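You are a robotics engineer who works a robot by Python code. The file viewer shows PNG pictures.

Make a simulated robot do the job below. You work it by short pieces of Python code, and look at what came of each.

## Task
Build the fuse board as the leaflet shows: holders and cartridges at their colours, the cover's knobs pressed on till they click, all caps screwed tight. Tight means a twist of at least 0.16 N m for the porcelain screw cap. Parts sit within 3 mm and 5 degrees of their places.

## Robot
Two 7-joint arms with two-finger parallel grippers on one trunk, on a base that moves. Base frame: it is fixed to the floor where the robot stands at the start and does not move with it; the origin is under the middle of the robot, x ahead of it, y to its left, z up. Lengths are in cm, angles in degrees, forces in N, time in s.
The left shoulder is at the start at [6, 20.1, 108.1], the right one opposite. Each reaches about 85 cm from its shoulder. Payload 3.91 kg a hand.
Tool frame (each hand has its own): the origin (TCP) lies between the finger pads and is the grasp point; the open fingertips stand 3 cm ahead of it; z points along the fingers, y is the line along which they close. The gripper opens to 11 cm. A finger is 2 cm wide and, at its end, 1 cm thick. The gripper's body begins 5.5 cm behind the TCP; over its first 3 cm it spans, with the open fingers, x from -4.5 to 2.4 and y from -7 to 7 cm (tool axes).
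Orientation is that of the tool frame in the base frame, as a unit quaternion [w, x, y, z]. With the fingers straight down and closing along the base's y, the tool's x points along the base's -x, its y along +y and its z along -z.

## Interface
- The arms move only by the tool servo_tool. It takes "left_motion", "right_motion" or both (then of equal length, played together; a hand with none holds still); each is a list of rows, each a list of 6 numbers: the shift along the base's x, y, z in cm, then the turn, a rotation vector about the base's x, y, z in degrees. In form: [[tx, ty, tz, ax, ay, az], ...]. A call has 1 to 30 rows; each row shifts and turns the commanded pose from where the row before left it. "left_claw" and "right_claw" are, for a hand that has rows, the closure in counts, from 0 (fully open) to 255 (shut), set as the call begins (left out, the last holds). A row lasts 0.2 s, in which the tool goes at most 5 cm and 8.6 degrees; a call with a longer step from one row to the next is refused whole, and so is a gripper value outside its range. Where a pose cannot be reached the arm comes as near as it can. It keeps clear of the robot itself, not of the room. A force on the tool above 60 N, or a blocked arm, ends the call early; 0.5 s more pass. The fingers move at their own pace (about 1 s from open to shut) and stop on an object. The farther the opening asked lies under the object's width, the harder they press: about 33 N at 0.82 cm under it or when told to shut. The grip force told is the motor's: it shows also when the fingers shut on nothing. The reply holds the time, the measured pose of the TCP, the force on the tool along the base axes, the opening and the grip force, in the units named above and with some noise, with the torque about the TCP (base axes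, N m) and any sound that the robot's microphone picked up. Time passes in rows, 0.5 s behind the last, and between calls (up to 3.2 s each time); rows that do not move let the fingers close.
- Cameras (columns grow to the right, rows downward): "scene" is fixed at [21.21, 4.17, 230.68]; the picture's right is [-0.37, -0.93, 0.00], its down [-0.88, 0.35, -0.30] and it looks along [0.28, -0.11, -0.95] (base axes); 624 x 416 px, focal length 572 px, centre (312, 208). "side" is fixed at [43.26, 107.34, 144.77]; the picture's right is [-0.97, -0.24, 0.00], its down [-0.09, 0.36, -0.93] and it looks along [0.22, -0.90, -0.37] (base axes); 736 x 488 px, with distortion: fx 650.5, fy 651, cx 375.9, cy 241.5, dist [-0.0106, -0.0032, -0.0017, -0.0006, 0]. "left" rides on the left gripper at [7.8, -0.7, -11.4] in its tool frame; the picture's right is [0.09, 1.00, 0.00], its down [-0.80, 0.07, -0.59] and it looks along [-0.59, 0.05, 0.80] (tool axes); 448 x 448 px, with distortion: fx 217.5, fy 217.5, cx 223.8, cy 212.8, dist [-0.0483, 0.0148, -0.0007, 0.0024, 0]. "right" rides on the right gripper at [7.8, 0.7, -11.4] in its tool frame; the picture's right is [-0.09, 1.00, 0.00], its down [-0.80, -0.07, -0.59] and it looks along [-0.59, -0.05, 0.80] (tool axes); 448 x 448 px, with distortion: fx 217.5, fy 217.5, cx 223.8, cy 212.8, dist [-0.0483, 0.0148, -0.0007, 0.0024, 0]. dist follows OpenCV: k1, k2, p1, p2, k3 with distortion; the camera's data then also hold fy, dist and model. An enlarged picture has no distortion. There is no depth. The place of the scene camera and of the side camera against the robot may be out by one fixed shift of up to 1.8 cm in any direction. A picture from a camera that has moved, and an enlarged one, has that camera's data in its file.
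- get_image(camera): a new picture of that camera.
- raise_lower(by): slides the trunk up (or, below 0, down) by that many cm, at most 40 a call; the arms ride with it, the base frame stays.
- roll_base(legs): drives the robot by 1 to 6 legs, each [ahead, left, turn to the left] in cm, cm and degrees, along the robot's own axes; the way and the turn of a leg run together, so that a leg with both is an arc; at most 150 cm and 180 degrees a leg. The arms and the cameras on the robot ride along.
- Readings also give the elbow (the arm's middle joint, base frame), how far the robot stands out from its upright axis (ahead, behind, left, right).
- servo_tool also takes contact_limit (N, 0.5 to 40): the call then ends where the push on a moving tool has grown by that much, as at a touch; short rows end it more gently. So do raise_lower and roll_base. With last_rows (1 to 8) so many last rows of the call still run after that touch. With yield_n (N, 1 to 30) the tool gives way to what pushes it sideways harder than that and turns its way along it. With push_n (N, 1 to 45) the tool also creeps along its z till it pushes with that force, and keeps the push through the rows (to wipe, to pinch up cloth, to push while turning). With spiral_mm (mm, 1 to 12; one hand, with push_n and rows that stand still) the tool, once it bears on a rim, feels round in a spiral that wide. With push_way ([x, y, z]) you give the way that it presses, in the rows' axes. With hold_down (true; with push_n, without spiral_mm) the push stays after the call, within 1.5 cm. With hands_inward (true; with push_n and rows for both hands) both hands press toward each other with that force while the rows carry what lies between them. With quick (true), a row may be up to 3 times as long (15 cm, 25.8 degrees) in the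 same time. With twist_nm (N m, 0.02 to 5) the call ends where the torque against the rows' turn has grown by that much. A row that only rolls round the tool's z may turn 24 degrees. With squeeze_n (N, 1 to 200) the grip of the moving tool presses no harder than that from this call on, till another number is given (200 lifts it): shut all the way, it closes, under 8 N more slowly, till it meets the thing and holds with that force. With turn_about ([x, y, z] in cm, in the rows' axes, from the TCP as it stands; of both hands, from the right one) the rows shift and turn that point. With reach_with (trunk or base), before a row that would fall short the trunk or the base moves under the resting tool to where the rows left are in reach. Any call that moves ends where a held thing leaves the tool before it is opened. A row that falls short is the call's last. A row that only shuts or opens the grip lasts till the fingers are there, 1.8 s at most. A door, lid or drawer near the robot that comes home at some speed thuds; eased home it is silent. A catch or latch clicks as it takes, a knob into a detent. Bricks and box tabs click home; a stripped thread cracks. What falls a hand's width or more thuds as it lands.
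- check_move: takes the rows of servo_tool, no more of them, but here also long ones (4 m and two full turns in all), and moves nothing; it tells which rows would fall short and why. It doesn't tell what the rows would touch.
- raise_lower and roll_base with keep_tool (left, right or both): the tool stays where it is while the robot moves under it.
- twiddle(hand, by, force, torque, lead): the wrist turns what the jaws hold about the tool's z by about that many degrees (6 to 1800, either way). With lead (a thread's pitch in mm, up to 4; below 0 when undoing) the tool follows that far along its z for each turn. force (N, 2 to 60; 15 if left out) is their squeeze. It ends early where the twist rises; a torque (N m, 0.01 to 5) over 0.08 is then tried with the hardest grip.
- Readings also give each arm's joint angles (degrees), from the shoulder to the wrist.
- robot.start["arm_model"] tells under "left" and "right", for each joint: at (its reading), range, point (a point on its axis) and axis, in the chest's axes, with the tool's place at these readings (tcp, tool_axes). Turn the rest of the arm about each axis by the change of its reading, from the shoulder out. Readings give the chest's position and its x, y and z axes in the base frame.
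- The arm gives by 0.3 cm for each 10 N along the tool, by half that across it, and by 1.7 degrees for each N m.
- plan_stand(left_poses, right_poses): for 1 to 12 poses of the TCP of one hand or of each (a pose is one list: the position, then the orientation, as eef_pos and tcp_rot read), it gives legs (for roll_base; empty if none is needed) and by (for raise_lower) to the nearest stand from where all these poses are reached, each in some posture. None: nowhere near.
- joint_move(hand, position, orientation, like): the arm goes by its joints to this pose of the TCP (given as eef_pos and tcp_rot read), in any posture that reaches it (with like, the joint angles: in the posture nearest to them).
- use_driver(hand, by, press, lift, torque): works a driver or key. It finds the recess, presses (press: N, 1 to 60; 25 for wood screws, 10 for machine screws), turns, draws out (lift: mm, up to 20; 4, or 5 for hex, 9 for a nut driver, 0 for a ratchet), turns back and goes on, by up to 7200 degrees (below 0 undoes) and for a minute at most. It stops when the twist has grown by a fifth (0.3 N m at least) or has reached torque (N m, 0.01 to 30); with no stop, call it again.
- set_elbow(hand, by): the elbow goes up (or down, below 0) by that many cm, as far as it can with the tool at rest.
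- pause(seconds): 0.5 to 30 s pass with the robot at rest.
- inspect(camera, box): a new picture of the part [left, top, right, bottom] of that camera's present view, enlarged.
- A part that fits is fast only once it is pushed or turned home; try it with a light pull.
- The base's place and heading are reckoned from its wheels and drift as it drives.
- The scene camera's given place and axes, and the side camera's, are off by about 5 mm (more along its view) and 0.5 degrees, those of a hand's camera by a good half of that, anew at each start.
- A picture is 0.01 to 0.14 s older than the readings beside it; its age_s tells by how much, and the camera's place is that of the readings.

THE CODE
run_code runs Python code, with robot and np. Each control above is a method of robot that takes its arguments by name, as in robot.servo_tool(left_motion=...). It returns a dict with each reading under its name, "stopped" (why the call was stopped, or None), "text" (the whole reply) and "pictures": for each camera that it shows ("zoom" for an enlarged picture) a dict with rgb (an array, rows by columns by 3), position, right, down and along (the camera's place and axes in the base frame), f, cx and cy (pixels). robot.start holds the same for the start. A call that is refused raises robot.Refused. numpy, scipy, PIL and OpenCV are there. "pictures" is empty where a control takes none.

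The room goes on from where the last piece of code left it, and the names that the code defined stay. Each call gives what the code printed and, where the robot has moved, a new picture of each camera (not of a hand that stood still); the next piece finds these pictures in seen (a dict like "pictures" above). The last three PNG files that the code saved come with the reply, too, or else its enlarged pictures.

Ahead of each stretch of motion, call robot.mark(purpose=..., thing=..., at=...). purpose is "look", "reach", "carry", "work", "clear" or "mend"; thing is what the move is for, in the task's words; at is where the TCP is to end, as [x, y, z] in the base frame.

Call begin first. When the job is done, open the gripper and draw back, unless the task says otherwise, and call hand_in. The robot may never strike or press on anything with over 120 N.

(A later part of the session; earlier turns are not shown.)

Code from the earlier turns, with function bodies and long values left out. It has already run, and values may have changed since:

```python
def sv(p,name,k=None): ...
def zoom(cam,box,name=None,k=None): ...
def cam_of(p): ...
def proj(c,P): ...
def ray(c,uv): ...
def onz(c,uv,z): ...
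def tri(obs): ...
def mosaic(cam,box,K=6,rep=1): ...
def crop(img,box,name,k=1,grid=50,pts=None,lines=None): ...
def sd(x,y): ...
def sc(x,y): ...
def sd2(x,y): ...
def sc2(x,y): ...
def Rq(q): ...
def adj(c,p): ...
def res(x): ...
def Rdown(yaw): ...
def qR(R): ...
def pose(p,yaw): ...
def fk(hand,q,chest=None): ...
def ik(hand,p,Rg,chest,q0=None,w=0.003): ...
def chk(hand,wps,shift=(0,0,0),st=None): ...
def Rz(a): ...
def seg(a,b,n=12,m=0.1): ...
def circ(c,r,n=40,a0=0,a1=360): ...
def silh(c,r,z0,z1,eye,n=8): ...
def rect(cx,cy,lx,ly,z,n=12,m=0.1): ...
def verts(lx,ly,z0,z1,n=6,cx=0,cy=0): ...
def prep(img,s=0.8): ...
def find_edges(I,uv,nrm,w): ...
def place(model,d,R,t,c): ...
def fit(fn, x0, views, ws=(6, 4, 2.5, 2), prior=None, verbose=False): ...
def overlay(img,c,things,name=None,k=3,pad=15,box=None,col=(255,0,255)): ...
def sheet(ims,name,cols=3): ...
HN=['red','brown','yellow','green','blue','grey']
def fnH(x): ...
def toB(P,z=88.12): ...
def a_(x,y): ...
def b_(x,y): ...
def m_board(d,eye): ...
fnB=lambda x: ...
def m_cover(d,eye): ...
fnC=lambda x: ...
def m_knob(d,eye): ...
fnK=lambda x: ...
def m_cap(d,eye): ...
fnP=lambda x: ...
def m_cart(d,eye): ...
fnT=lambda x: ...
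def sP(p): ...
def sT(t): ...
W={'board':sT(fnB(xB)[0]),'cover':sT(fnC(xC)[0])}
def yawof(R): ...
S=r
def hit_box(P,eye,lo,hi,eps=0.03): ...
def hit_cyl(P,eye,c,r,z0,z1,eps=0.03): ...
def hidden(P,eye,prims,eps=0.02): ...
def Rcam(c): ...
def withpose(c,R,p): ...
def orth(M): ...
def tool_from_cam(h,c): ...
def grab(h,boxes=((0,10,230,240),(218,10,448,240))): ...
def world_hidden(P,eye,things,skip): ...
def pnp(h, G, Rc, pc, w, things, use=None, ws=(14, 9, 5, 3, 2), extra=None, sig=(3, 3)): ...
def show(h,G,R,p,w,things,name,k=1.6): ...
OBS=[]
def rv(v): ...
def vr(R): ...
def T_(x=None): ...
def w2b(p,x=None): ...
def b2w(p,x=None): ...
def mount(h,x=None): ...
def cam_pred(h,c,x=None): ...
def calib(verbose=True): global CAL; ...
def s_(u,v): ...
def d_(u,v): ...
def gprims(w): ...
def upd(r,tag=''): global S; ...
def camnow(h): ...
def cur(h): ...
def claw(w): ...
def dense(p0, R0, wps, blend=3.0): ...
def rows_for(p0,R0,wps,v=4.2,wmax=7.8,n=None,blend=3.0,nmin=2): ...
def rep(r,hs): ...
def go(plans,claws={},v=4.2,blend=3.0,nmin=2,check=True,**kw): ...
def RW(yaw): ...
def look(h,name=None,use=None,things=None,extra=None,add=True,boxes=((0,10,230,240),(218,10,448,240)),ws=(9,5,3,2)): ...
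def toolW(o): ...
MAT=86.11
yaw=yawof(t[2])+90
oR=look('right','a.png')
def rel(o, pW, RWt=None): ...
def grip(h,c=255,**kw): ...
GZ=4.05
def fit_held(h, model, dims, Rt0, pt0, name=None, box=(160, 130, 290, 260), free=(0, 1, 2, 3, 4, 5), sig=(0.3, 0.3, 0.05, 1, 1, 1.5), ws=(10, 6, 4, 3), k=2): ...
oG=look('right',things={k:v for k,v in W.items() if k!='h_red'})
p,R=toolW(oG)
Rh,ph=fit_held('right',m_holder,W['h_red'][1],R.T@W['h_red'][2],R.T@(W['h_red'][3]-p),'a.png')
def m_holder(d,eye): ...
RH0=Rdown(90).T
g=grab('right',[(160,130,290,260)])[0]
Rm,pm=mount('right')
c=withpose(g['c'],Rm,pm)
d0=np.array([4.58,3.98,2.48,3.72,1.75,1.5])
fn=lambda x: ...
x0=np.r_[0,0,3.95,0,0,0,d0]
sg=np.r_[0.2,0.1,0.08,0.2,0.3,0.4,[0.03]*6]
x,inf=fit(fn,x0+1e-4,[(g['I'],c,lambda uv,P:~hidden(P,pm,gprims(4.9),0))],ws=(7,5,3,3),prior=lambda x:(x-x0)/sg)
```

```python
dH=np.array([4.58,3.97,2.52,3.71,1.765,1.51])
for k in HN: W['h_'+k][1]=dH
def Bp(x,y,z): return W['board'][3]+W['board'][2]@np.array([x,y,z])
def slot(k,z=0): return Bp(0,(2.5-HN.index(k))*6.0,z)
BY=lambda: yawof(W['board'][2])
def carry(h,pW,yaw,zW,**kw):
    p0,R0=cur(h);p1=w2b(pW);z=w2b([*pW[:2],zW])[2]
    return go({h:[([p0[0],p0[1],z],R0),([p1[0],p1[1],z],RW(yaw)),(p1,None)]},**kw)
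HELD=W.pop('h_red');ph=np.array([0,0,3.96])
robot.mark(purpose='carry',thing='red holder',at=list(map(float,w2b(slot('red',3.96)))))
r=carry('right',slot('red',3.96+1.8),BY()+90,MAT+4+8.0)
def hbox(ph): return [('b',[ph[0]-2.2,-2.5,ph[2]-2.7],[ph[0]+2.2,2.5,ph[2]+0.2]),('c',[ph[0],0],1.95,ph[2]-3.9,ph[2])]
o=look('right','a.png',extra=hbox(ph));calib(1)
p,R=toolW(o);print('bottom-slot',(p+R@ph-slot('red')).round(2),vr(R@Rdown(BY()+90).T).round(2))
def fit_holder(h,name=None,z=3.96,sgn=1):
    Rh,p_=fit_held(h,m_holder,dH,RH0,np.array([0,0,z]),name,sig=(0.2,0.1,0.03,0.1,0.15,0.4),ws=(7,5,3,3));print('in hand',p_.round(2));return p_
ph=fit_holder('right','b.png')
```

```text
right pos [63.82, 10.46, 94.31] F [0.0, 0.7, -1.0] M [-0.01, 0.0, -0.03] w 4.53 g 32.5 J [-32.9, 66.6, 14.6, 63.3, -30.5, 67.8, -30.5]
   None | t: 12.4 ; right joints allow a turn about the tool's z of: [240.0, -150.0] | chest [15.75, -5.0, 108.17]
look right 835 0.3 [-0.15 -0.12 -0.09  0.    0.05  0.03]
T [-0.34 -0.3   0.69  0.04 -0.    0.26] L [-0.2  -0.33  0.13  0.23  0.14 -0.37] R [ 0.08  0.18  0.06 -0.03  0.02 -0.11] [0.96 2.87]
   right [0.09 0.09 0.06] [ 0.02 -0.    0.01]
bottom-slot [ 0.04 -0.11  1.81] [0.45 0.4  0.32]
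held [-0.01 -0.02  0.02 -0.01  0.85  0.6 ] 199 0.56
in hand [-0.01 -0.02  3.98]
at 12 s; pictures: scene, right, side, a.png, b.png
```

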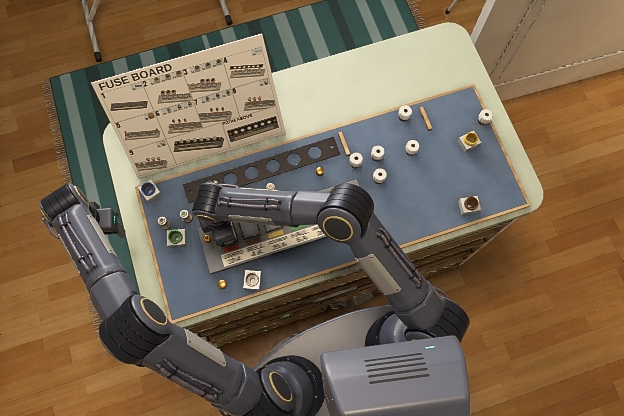

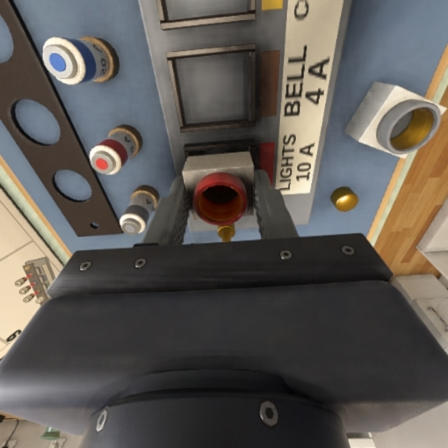

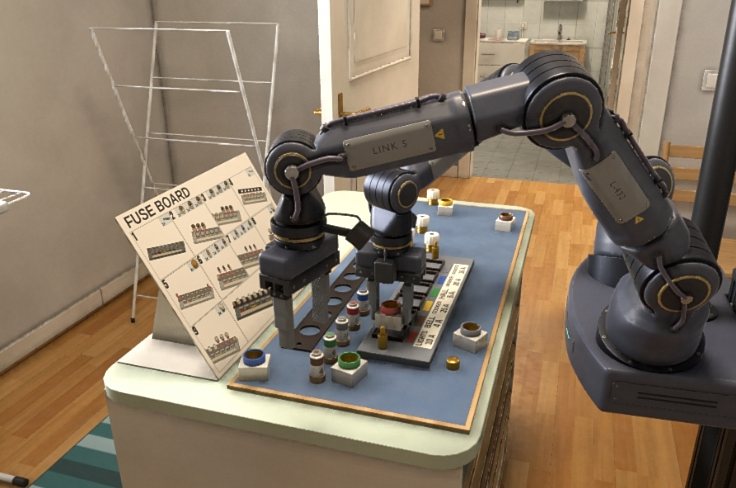

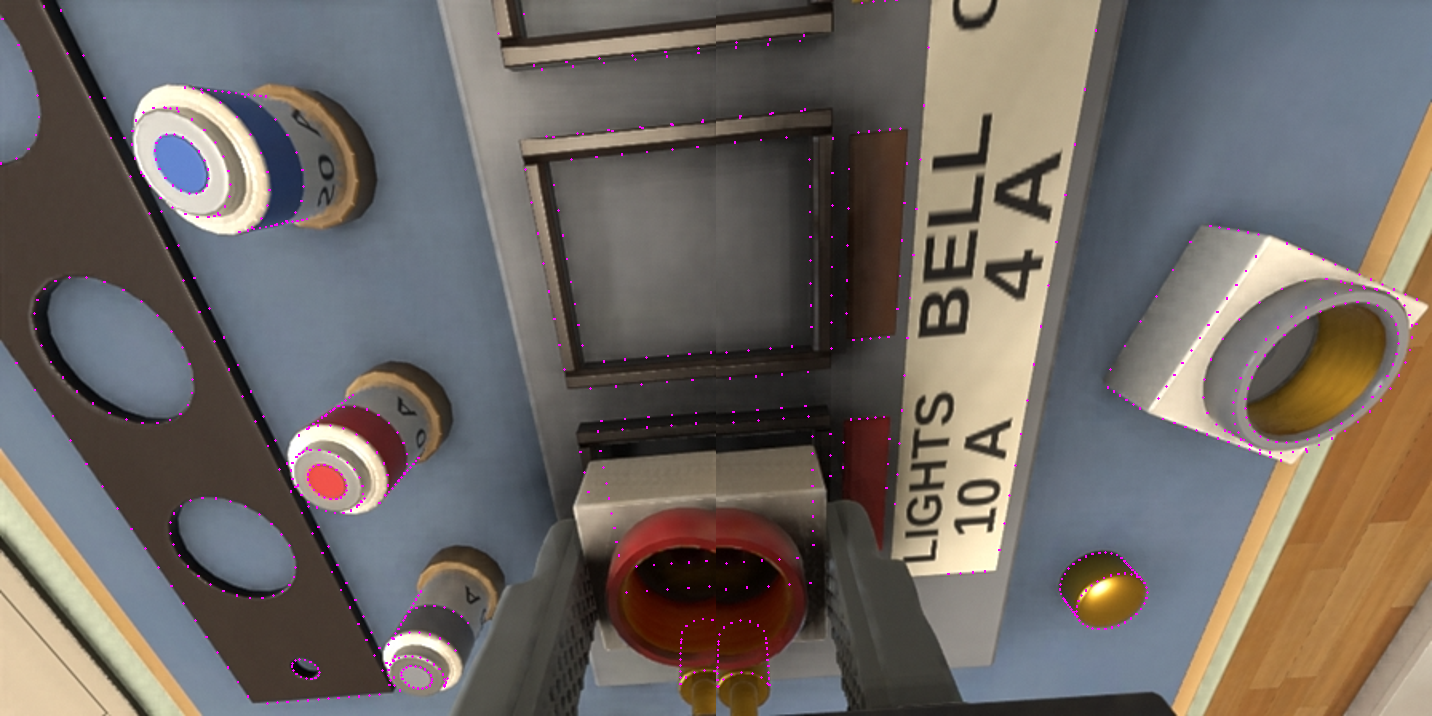

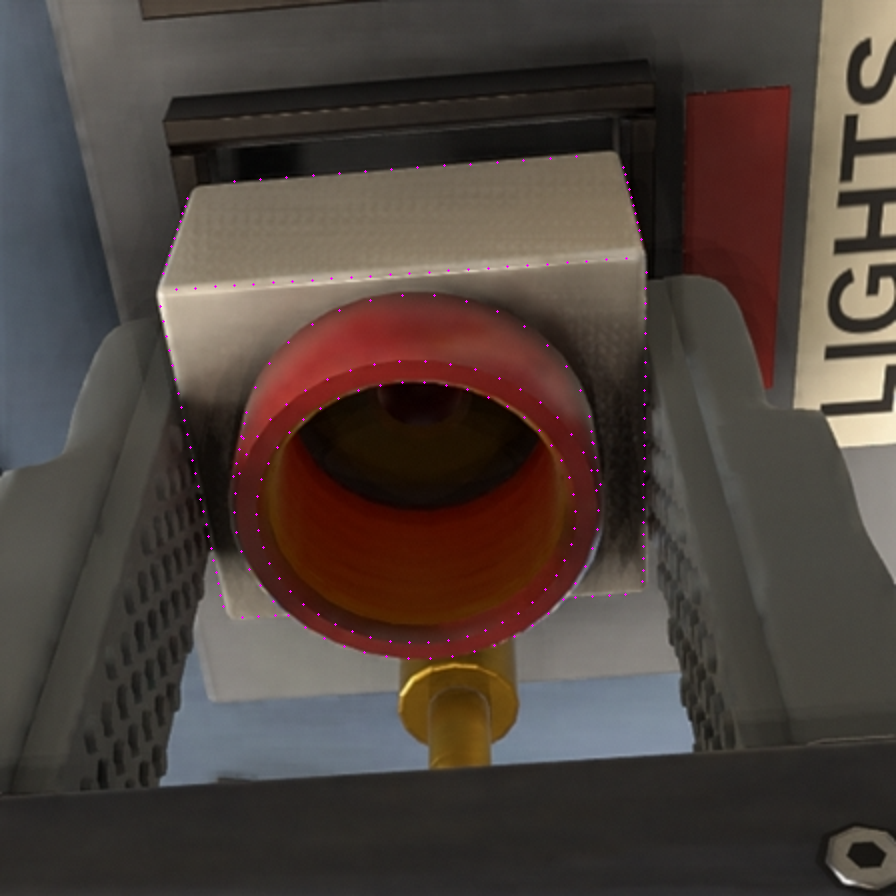

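```python
def insert(o,ph,pW,yaw,mid,over=0.15,lim=6,v=0.6,**kw):
    h=o['h'];R=Rdown(yaw)
    a,Ra=rel(o,pW+[0,0,mid]-R@ph,R);b,_=rel(o,pW+[0,0,-over]-R@ph)
    return go({h:[(a,Ra,0.2),(b,None)]},v=v,contact_limit=lim,check=False,**kw)
def where(h,ph,pW,yaw,**kw):
    o=look(h,**kw);p,R=toolW(o);print('part-goal',(p+R@ph-pW).round(2),vr(R@Rdown(yaw).T).round(2));return o
r=insert(o,ph,slot('red'),BY()+90,1.2)
o=where('right',ph,slot('red'),BY()+90,extra=hbox(ph))
zoom('side',[355,285,430,350],'a.png')
```

```text
right pos [63.49, 10.53, 93.24] F [1.8, 1.9, -1.6] M [0.09, -0.1, -0.04] w 4.53 g 32.1 J [-33.4, 67.4, 13.8, 63.9, -31.1, 66.5, -29.6]
   stopped in row 5 (right hand): the force on the tool changed by as much as was asked; the commanded pose now lies on the row's line, as far along as the tool got | t: 13.9 ; right joints allow a turn about the tool's z of: [240.0, -150.0] ; stopped in row 5 (right hand): the force on the tool changed by as much as was asked; the commanded pose now lies on the row's line, as far along as the tool got | chest [15.77, -4.98, 108.16]
look right 730 0.29 [-0.08 -0.06 -0.06  0.02  0.   -0.05]
part-goal [-0.02 -0.03  0.66] [-0.21 -0.22  0.2 ]
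at 14 s; pictures: scene, right, side, a.png
```

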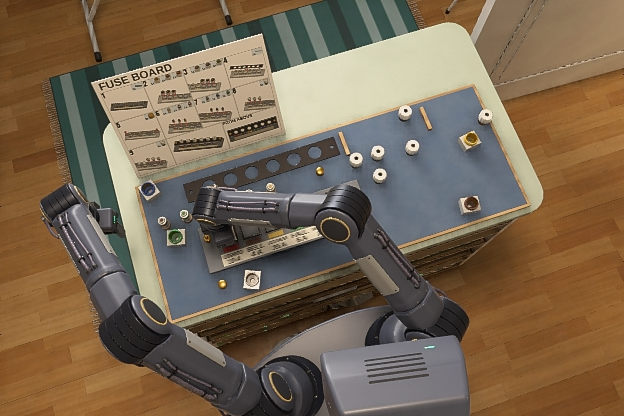

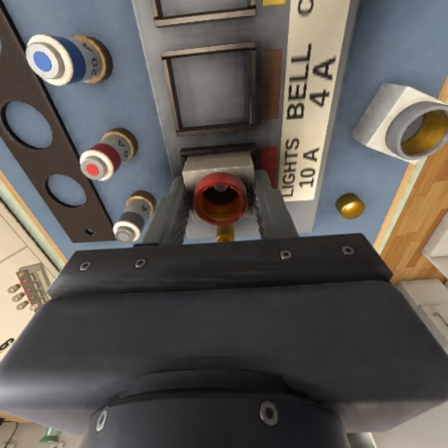

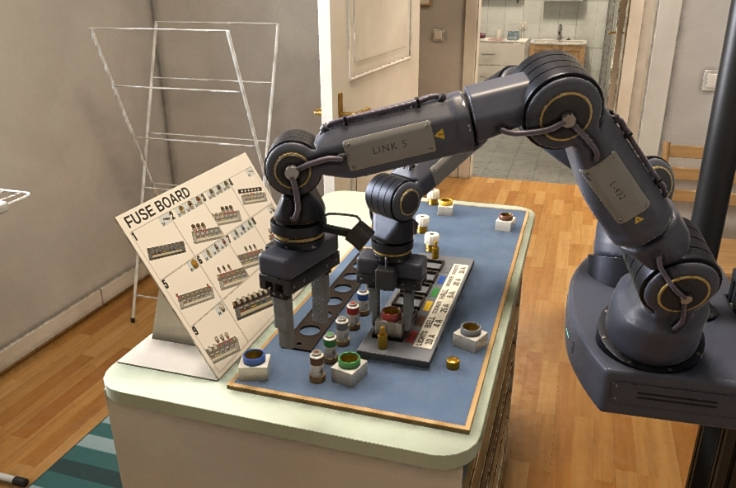

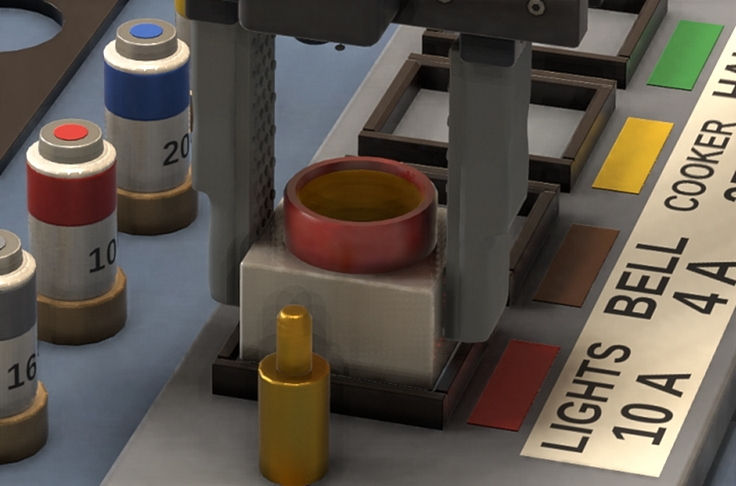

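```python
def step(h,d,n=3,rot=(0,0,0),**kw):
    rows=[[float(v)/n for v in list(d)+list(rot)]]*n
    r=upd(robot.servo_tool(**{h+'_motion':rows},**kw));rep(r,[h]);return r
r=step('right',[0.04,0.05,-0.85],3,contact_limit=9)
o=where('right',ph,slot('red'),BY()+90,extra=hbox(ph))
zoom('side',[355,285,430,350],'a.png')
```

```text
right pos [63.6, 10.72, 92.66] F [2.6, -0.9, 3.4] M [0.04, -0.02, -0.03] w 4.53 g 32.5 J [-33.4, 68.1, 13.6, 64.0, -31.3, 65.8, -29.4]
   None | t: 14.9 ; right joints allow a turn about the tool's z of: [240.0, -150.0] | chest [15.75, -5.03, 108.17]
look right 692 0.27 [ 0.02 -0.05 -0.05 -0.04  0.1   0.06]
part-goal [-0.03 -0.03  0.  ] [-0.28 -0.24  0.12]
at 15 s; pictures: scene, right, side, a.png
```

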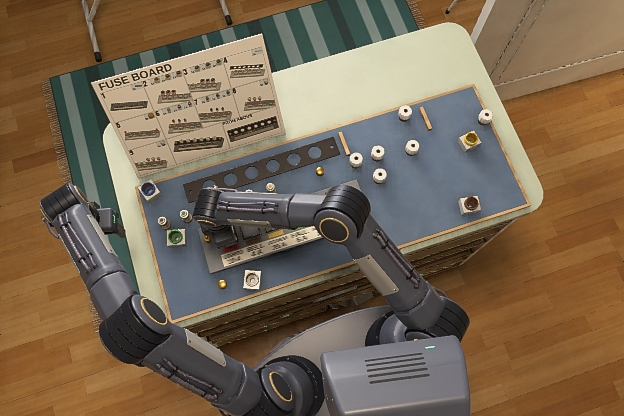

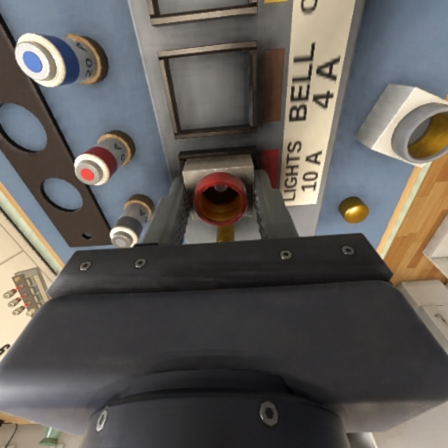

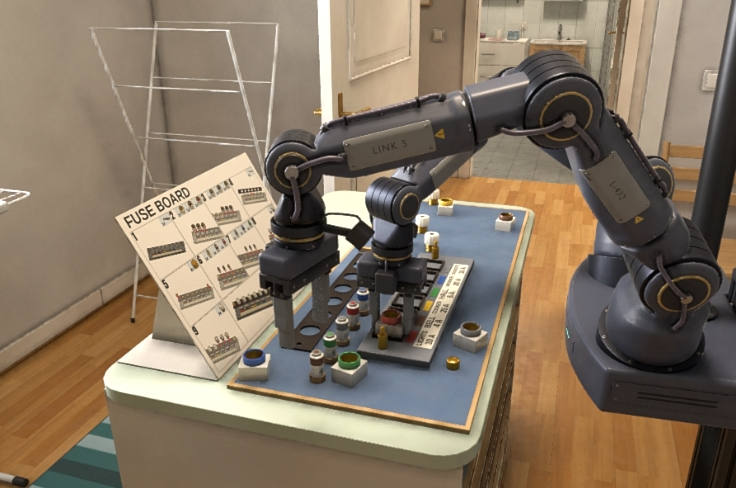

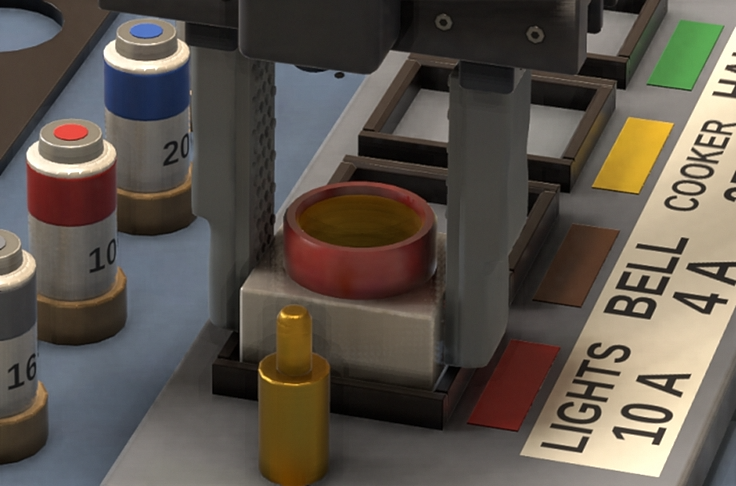

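```python
def seat(k):
    W['h_'+k]=[m_holder,dH,W['board'][2].copy(),slot(k)]
def mark(p,t,pW): robot.mark(purpose=p,thing=t,at=[round(float(v),1) for v in w2b(pW)])
def hover_holder(h,k,yaw,zW,**kw):
    mark('reach',k+' holder',W['h_'+k][3]+[0,0,GZ])
    r=carry(h,W['h_'+k][3]+[0,0,8.3],yaw,zW,**kw)
    o=look(h,'a.png');p,R=toolW(o);print('tool-holder',(p-W['h_'+k][3]).round(2),vr(R@Rdown(yaw).T).round(2));return o
GZ=4.1
mark('clear','red holder',slot('red',10))
grip('right',claw(6.4));seat('red')
yaw=yawof(W['h_brown'][2])-90
o=hover_holder('right','brown',yaw,MAT+11);calib(1)
```

```text
right pos [63.57, 10.58, 92.41] F [1.0, 0.1, 0.3] M [0.02, -0.01, -0.01] w 6.43 g 0.1 J [-33.4, 68.2, 13.6, 63.7, -31.2, 66.1, -29.5]
   None | t: 16.7 ; right joints allow a turn about the tool's z of: [240.0, -150.0] | chest [15.74, -5.0, 108.17]
right pos [47.72, -51.68, 94.89] F [0.4, 0.6, 0.0] M [0.02, 0.0, -0.02] w 6.43 g 0.0 J [20.7, 14.7, -23.3, 109.0, -12.9, 44.4, -22.0]
   None | t: 21.5 ; right joints allow a turn about the tool's z of: [260.0, -160.0] | chest [15.73, -5.07, 108.06]
look right 174 0.38 [ 0.01  0.04  0.22 -0.06 -1.5  -0.03]
tool-holder [-0.26 -0.26  8.2 ] [-0.29 -1.41 -0.41]
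T [-0.32 -0.29  0.71  0.08  0.02  0.28] L [-0.2  -0.33  0.13  0.21  0.14 -0.39] R [ 0.1   0.16  0.06 -0.08 -0.04 -0.13] [0.96 2.87]
   right [ 0.05 -0.05 -0.02] [0.05 1.41 0.03]
at 22 s; pictures: scene, right, side, a.png
```

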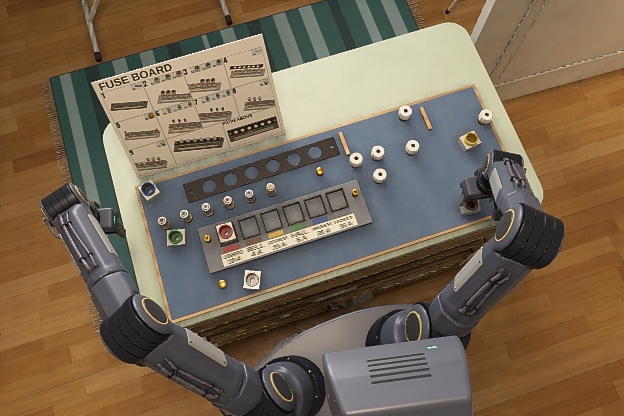

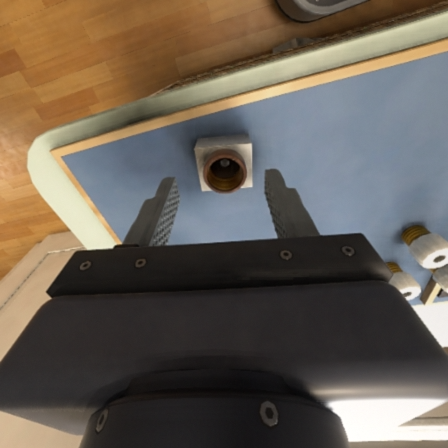

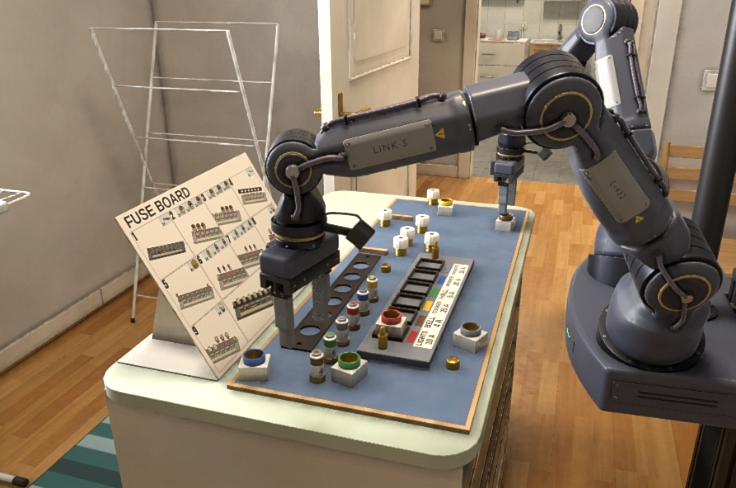

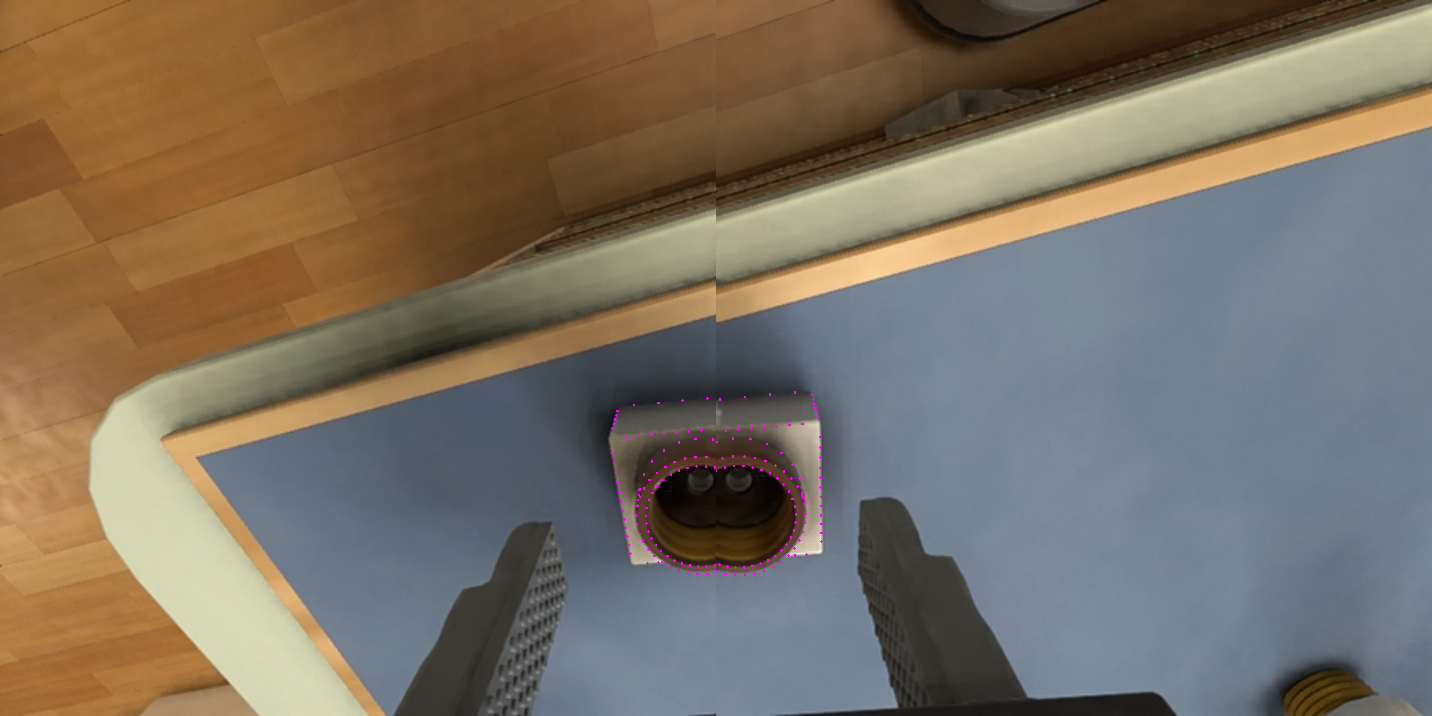

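```python
OBS.pop()
def look(h,name=None,use=None,things=None,extra=None,add=True,boxes=((0,10,230,240),(218,10,448,240)),ws=(7,5,3,2)):
    things=W if things is None else things
    G=grab(h,boxes);c=G[0]['c'];R0,p0=cam_pred(h,c);w=S[h+'_grip_width']
    R,p,inf=pnp(h,G,R0,p0,w,things,use=use,extra=extra,ws=ws,sig=(0.08,0.04))
    print('look',h,inf['n'],inf['med'],inf['x'])
    if name: show(h,G,R,p,w,things,name)
    o=dict(h=h,c=c,R=R,p=p,ob=inf['ob'],G=G)
    if add and inf['n']>450: OBS.append(o)
    return o
calib(False)
o=look('right');p,R=toolW(o);print('tool-holder',(p-W['h_brown'][3]).round(2),vr(R@Rdown(yaw).T).round(2))
def pick_holder(h,k,o,yaw):
    t=W['h_'+k][3]
    go({h:[rel(o,t+[0,0,GZ],Rdown(yaw))]},v=2.5)
    grip(h)
    W.pop('h_'+k)
    p=b2w(cur(h)[0]);print('tool-holder by readings',(p-t).round(2))
    return fit_holder(h,'b.png',z=p[2]-t[2])
ph=pick_holder('right','brown',o,yaw)
```

```text
look right 177 0.38 [-0.05  0.06  0.01 -0.   -0.   -0.  ]
tool-holder [-0.09 -0.27  8.17] [-0.26  0.1  -0.38]
right pos [47.71, -51.28, 90.92] F [-0.1, 0.4, -0.7] M [-0.01, 0.0, 0.02] w 6.43 g 0.0 J [23.4, 20.1, -22.5, 110.6, -10.7, 37.3, -24.2]
   None | t: 22.4 ; right joints allow a turn about the tool's z of: [260.0, -170.0] | chest [15.75, -5.08, 108.06]
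right pos [47.69, -51.28, 90.95] F [-1.1, 0.0, 0.5] M [-0.01, 0.02, 0.02] w 4.54 g 32.5 J [23.4, 19.9, -22.6, 110.8, -10.8, 37.1, -24.1]
   None | t: 23.8 ; right joints allow a turn about the tool's z of: [260.0, -170.0] | chest [15.74, -5.08, 108.06]
tool-holder by readings [-0.12  0.09  4.06]
held [-0.11 -0.02  0.07  0.09  1.22 -0.1 ] 200 0.47
in hand [-0.11 -0.02  4.13]
at 24 s; pictures: scene, right, side, b.png
```

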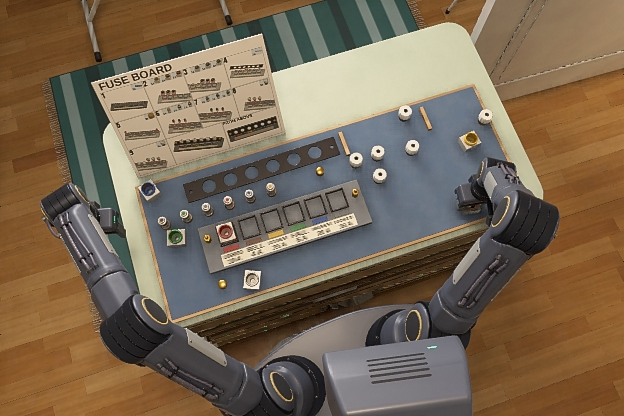

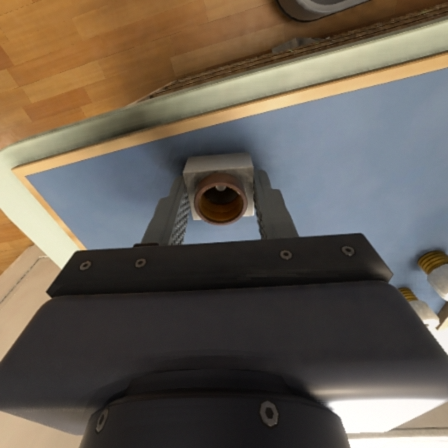

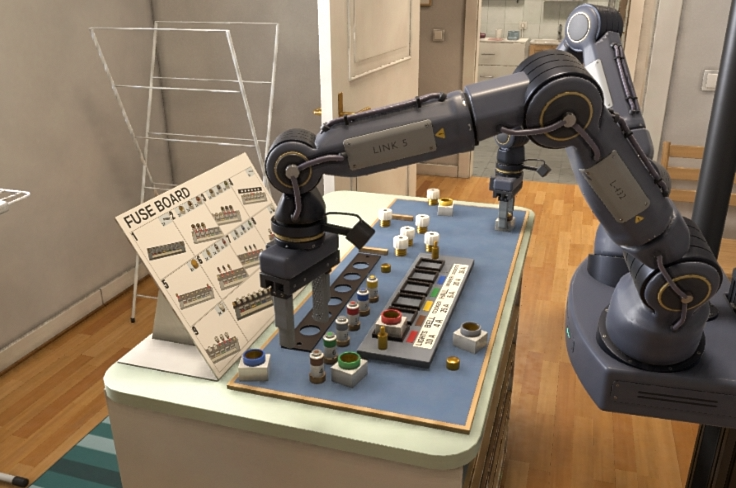

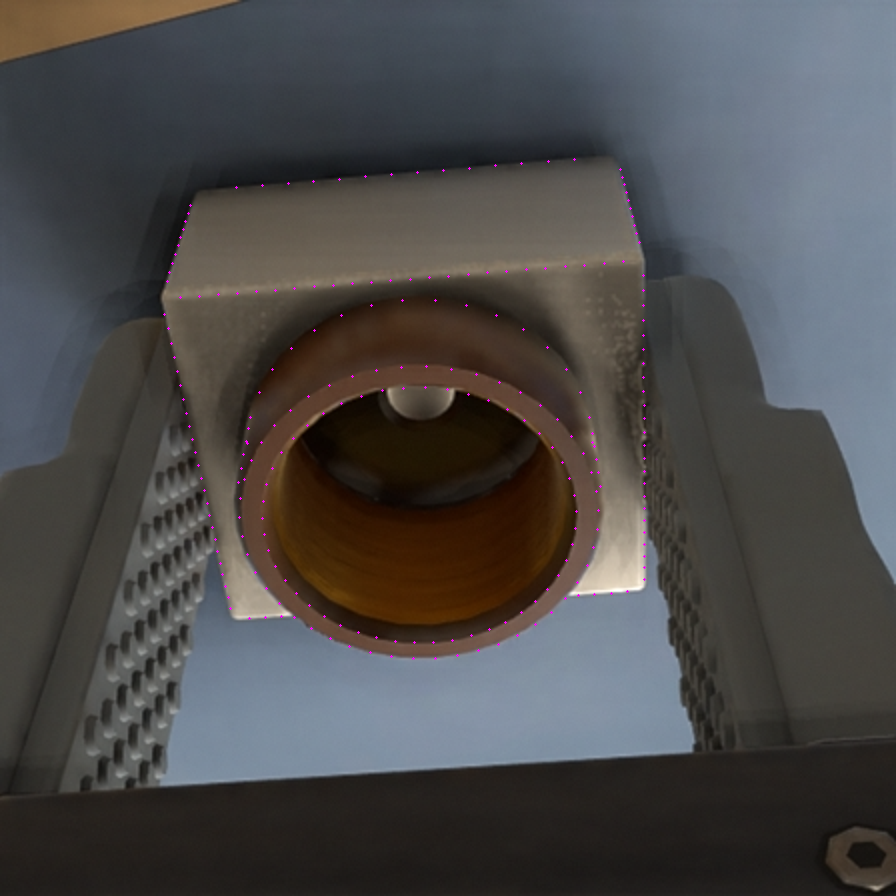

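```python
CMD={}
def go(plans,claws={},v=4.2,blend=3.0,nmin=2,check=True,settle=0,**kw):
    st={h:cur(h) for h in plans}
    n=max(len(rows_for(*st[h],plans[h],v=v,blend=blend,nmin=nmin)) for h in plans)
    rows={h:rows_for(*st[h],plans[h],v=v,blend=blend,n=n)+[[0]*6]*(settle if n+settle<=30 else 0) for h in plans}
    for i in range(0,n,30):
        a={h+'_motion':rows[h][i:i+30] for h in plans}
        if check and n>5:
            t=robot.check_move(**a)['text']
            if 'every row is in reach' not in t: raise RuntimeError(t)
        a.update({h+'_claw':claws[h] for h in claws})
        r=upd(robot.servo_tool(**a,**kw))
        if r['stopped']: break
    rep(r,plans);return r
def rep(r,hs):
    for h in hs: print(h,'pos',r[h+'_eef_pos'],'F',r[h+'_wrist_force'],'M',r[h+'_torque'],'w',r[h+'_grip_width'],'g',r[h+'_grasp_force'],'J',[round(j) for j in r[h+'_joint angles']])
    ex=[l for l in r['text'].split('\n') if not l.startswith(('left_','right_','trunk travel','robot x','stands out','chest ','left joints allow','right joints allow'))]
    print('   ',' ; '.join(ex))
def to_slot(h,k,ph,yaw):
    mark('carry',k+' holder',slot(k,ph[2]))
    r=carry(h,slot(k,1.9)-Rdown(yaw)@ph,yaw,MAT+4+8.0,settle=1)
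    o=where(h,ph,slot(k),yaw,extra=hbox(ph),name='a.png');calib(1);return o
o=to_slot('right','brown',ph,BY()+90)
ph=fit_holder('right',z=ph[2]-0.03)
```

```text
right pos [63.59, 4.43, 94.78] F [0.3, 1.0, -0.9] M [-0.01, 0.04, -0.03] w 4.54 g 32.8 J [-28, 59, 13, 74, -30, 64, -33]
    t: 28.4
look right 794 0.25 [-0.13 -0.17  0.02 -0.08  0.04  0.08]
part-goal [0.31 0.02 2.07] [-0.04  0.21  0.18]
T [-0.31 -0.27  0.71  0.06 -0.01  0.24] L [-0.19 -0.33  0.14  0.21  0.1  -0.38] R [ 0.08  0.17  0.06 -0.06  0.02 -0.1 ] [0.96 2.87]
   right [ 0.09  0.15 -0.03] [ 0.07 -0.03 -0.07]
held [-0.09 -0.01 -0.01  0.    0.62 -0.05] 202 0.56
in hand [-0.09 -0.01  4.09]
at 28 s; pictures: scene, right, side, a.png
```

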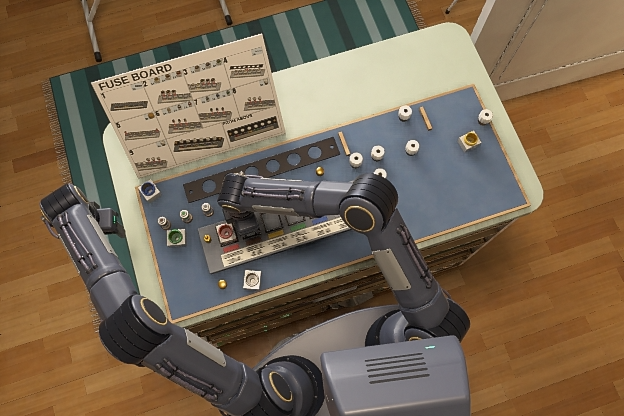

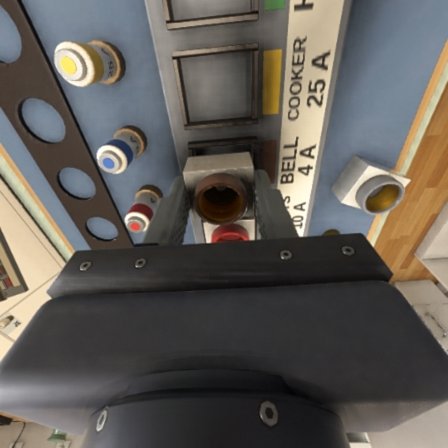

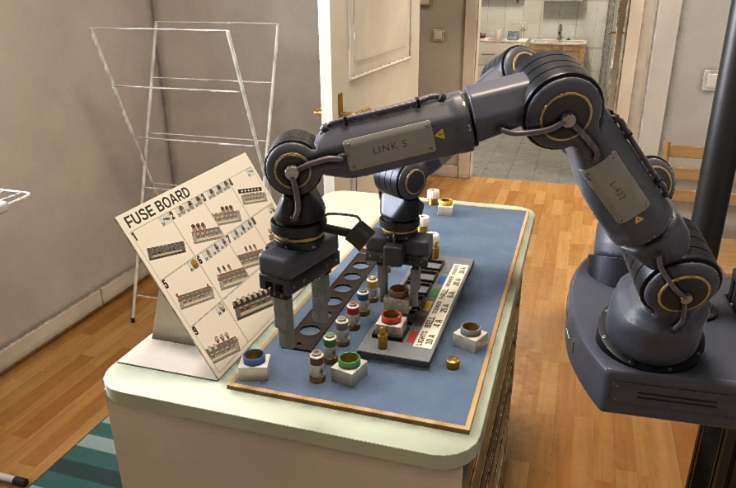

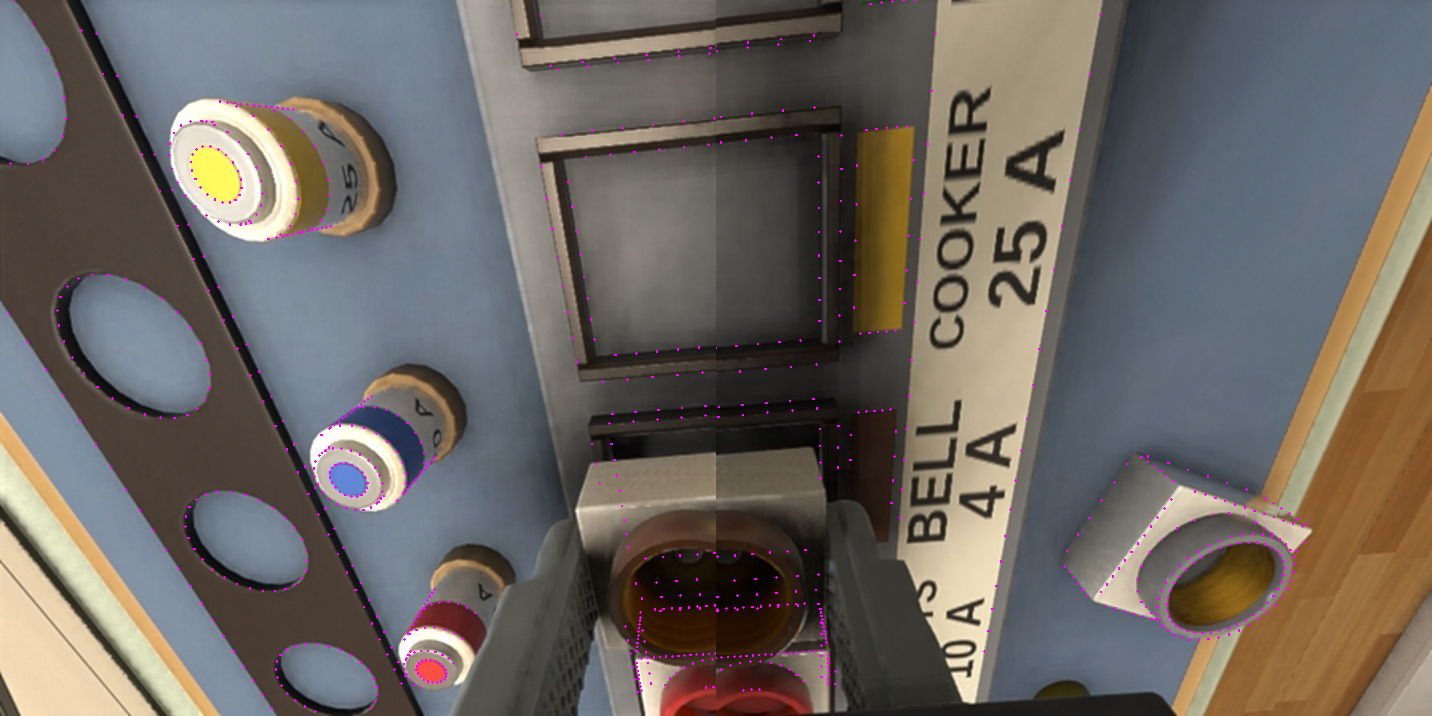

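```python
r=insert(o,ph,slot('brown'),BY()+90,1.3,lim=12,v=0.5)
o=where('right',ph,slot('brown'),BY()+90,extra=hbox(ph))
zoom('side',[360,270,435,335],'a.png')
```

```text
right pos [63.15, 4.6, 93.34] F [2.1, 0.2, -0.6] M [0.04, -0.06, -0.05] w 4.54 g 32.8 J [-28, 60, 12, 76, -31, 61, -32]
    t: 30.1 ; stopped in row 6 (right hand): the force on the tool changed by as much as was asked; the commanded pose now lies on the row's line, as far along as the tool got
look right 723 0.25 [-0.08 -0.1  -0.1  -0.16  0.05  0.07]
part-goal [-0.13  0.    0.78] [-0.03  0.08  0.13]
at 30 s; pictures: scene, right, side, a.png
```

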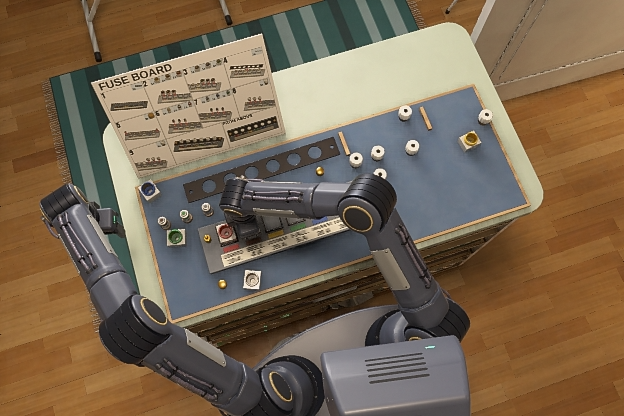

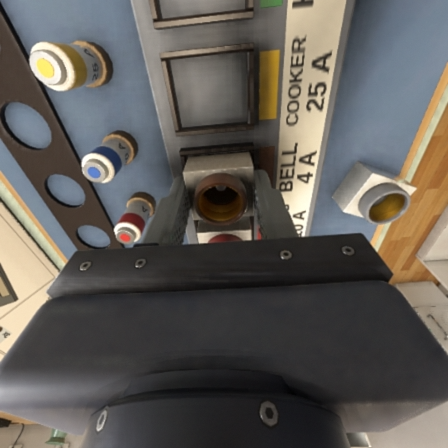

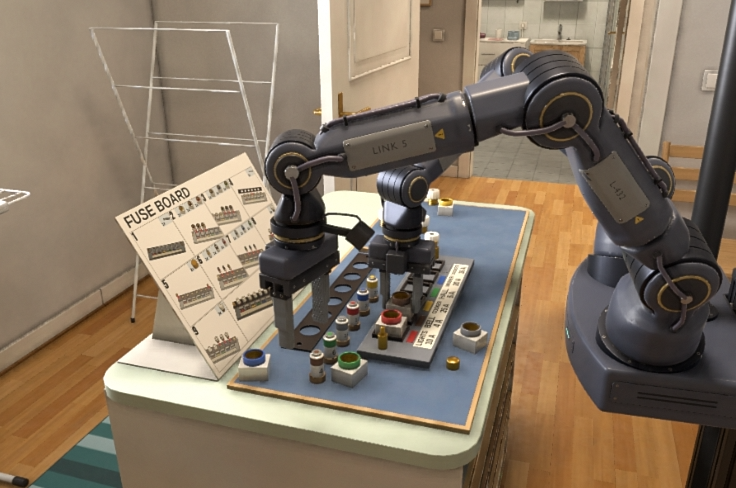

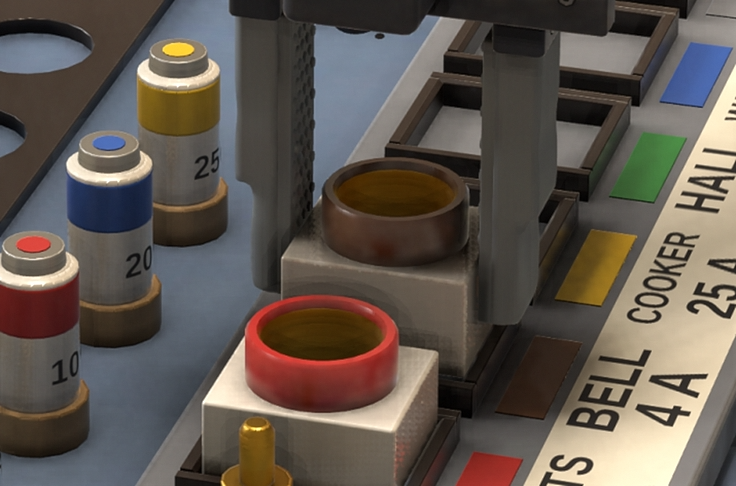

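```python
r=upd(robot.servo_tool(right_motion=[[0.15,0.0,-0.05,0,0,0],[0.02,0,-0.3,0,0,0],[0,0,-0.3,0,0,0],[0,0,-0.28,0,0,0]],contact_limit=12));rep(r,['right'])
o=where('right',ph,slot('brown'),BY()+90,extra=hbox(ph))
zoom('side',[360,270,435,335],'a.png')
```

```text
right pos [63.3, 4.54, 92.41] F [0.4, -2.1, 5.0] M [0.04, 0.0, 0.0] w 4.54 g 33.1 J [-28, 60, 12, 76, -31, 60, -32]
    t: 31.2
look right 645 0.26 [-0.05  0.03  0.15 -0.03  0.04  0.07]
part-goal [0.01 0.03 0.01] [0.02 0.11 0.16]
at 31 s; pictures: scene, right, side, a.png
```

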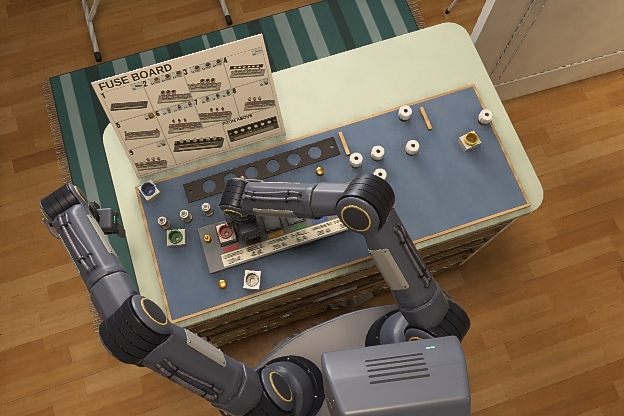

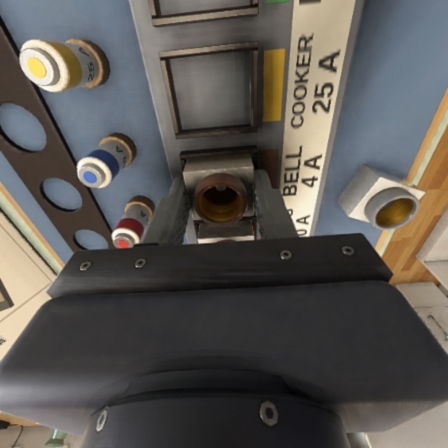

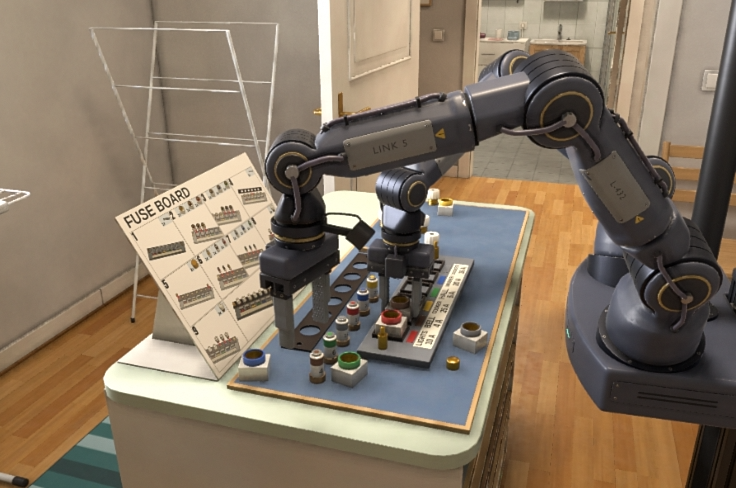

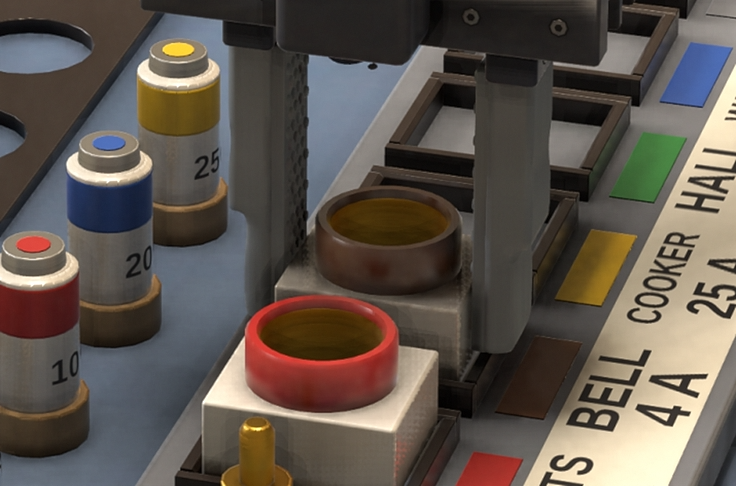

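```python
EST={}
def est_read(h):
    p,R=cur(h);p=(p+np.array(S[h+'_eef_pos']))/2;EST[h]=(b2w(p),T_()[0].T@R)
def est_vis(o,a=1.0,load=False):
    h=o['h'];p,R=toolW(o)
    if load: p=p-np.array(S[h+'_wrist_force'])*[0.015,0.015,0.03]
    if h in EST and a<1: p0,R0=EST[h];p=p0+a*(p-p0);R=rv(a*vr(R@R0.T))@R0
    EST[h]=(p,R)
def goW(plans,claws={},v=4.2,blend=3.0,nmin=2,check=True,settle=0,quiet=False,**kw):
    TR=T_()[0]
    n=max(len(rows_for(*EST[h],plans[h],v=v,blend=blend,nmin=nmin)) for h in plans)
    rows={h:[[round(float(x),4) for x in np.r_[TR@r[:3],TR@r[3:]]] for r in rows_for(*EST[h],plans[h],v=v,blend=blend,n=n)]+[[0]*6]*(settle if n+settle<=30 else 0) for h in plans}
    for i in range(0,n,30):
        a={h+'_motion':rows[h][i:i+30] for h in plans}
        if check and n>5:
            t=robot.check_move(**a)['text']
            if 'every row is in reach' not in t: raise RuntimeError(t)
        a.update({h+'_claw':claws[h] for h in claws})
        r=upd(robot.servo_tool(**a,**kw))
        if r['stopped']: break
    for h in plans:
        if r['stopped']: est_read(h)
        else:
            Rs=[w[1] for w in plans[h] if w[1] is not None];EST[h]=(np.array(plans[h][-1][0],float),Rs[-1] if Rs else EST[h][1])
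    rep(r,plans);return r
def arc(h,pW,yaw,zW):
    p0,R0=EST[h];wp=[]
    if zW>p0[2]+0.3: wp.append(([p0[0],p0[1],zW],R0))
    wp.append(([pW[0],pW[1],max(zW,pW[2])],Rdown(yaw)))
    if zW>pW[2]+0.3: wp.append((pW,None))
    return wp
def lookW(h,a=1.0,load=False,**kw):
    o=look(h,**kw);p,R=toolW(o);print('   true-est',(p-EST[h][0]).round(2),vr(R@EST[h][1].T).round(2)) if h in EST else None
    est_vis(o,a,load);return o
def hover_holder(h,k,yaw,zW,other={},**kw):
    mark('reach',k+' holder',W['h_'+k][3]+[0,0,GZ])
    r=goW({h:arc(h,W['h_'+k][3]+[0,0,8.3],yaw,zW),**other},**kw);return lookW(h,0.7,name='a.png')
def pick_holder(h,k,yaw):
    t=W['h_'+k][3]
    goW({h:[(t+[0,0,GZ],Rdown(yaw))]},v=2.5);grip(h);W.pop('h_'+k)
    return fit_holder(h,'b.png',z=GZ)
mark('clear','brown holder',slot('brown',10))
grip('right',claw(6.4));seat('brown');o=lookW('right')
yaw=yawof(W['h_yellow'][2])-90;print(yaw)
o=hover_holder('right','yellow',yaw,MAT+11)
```

```text
right pos [63.36, 4.62, 92.65] F [0.6, 0.9, 0.4] M [0.01, 0.0, -0.01] w 6.4 g 0.1 J [-28, 61, 12, 76, -31, 61, -32]
    t: 32.2
look right 872 0.35 [-0.   -0.01 -0.09 -0.   -0.    0.06]
3.8303961525376877
right pos [63.91, -59.46, 94.93] F [-0.6, -0.4, 0.4] M [-0.01, 0.02, -0.05] w 6.4 g 0.0 J [29, 39, -10, 65, -10, 64, -37]
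    t: 37.0
look right 280 0.43 [-0.02 -0.06  0.08 -0.19 -0.   -0.  ]
   true-est [-0.2  -0.02 -0.16] [-0.43 -0.39 -0.18]
at 37 s; pictures: scene, right, side, a.png
```

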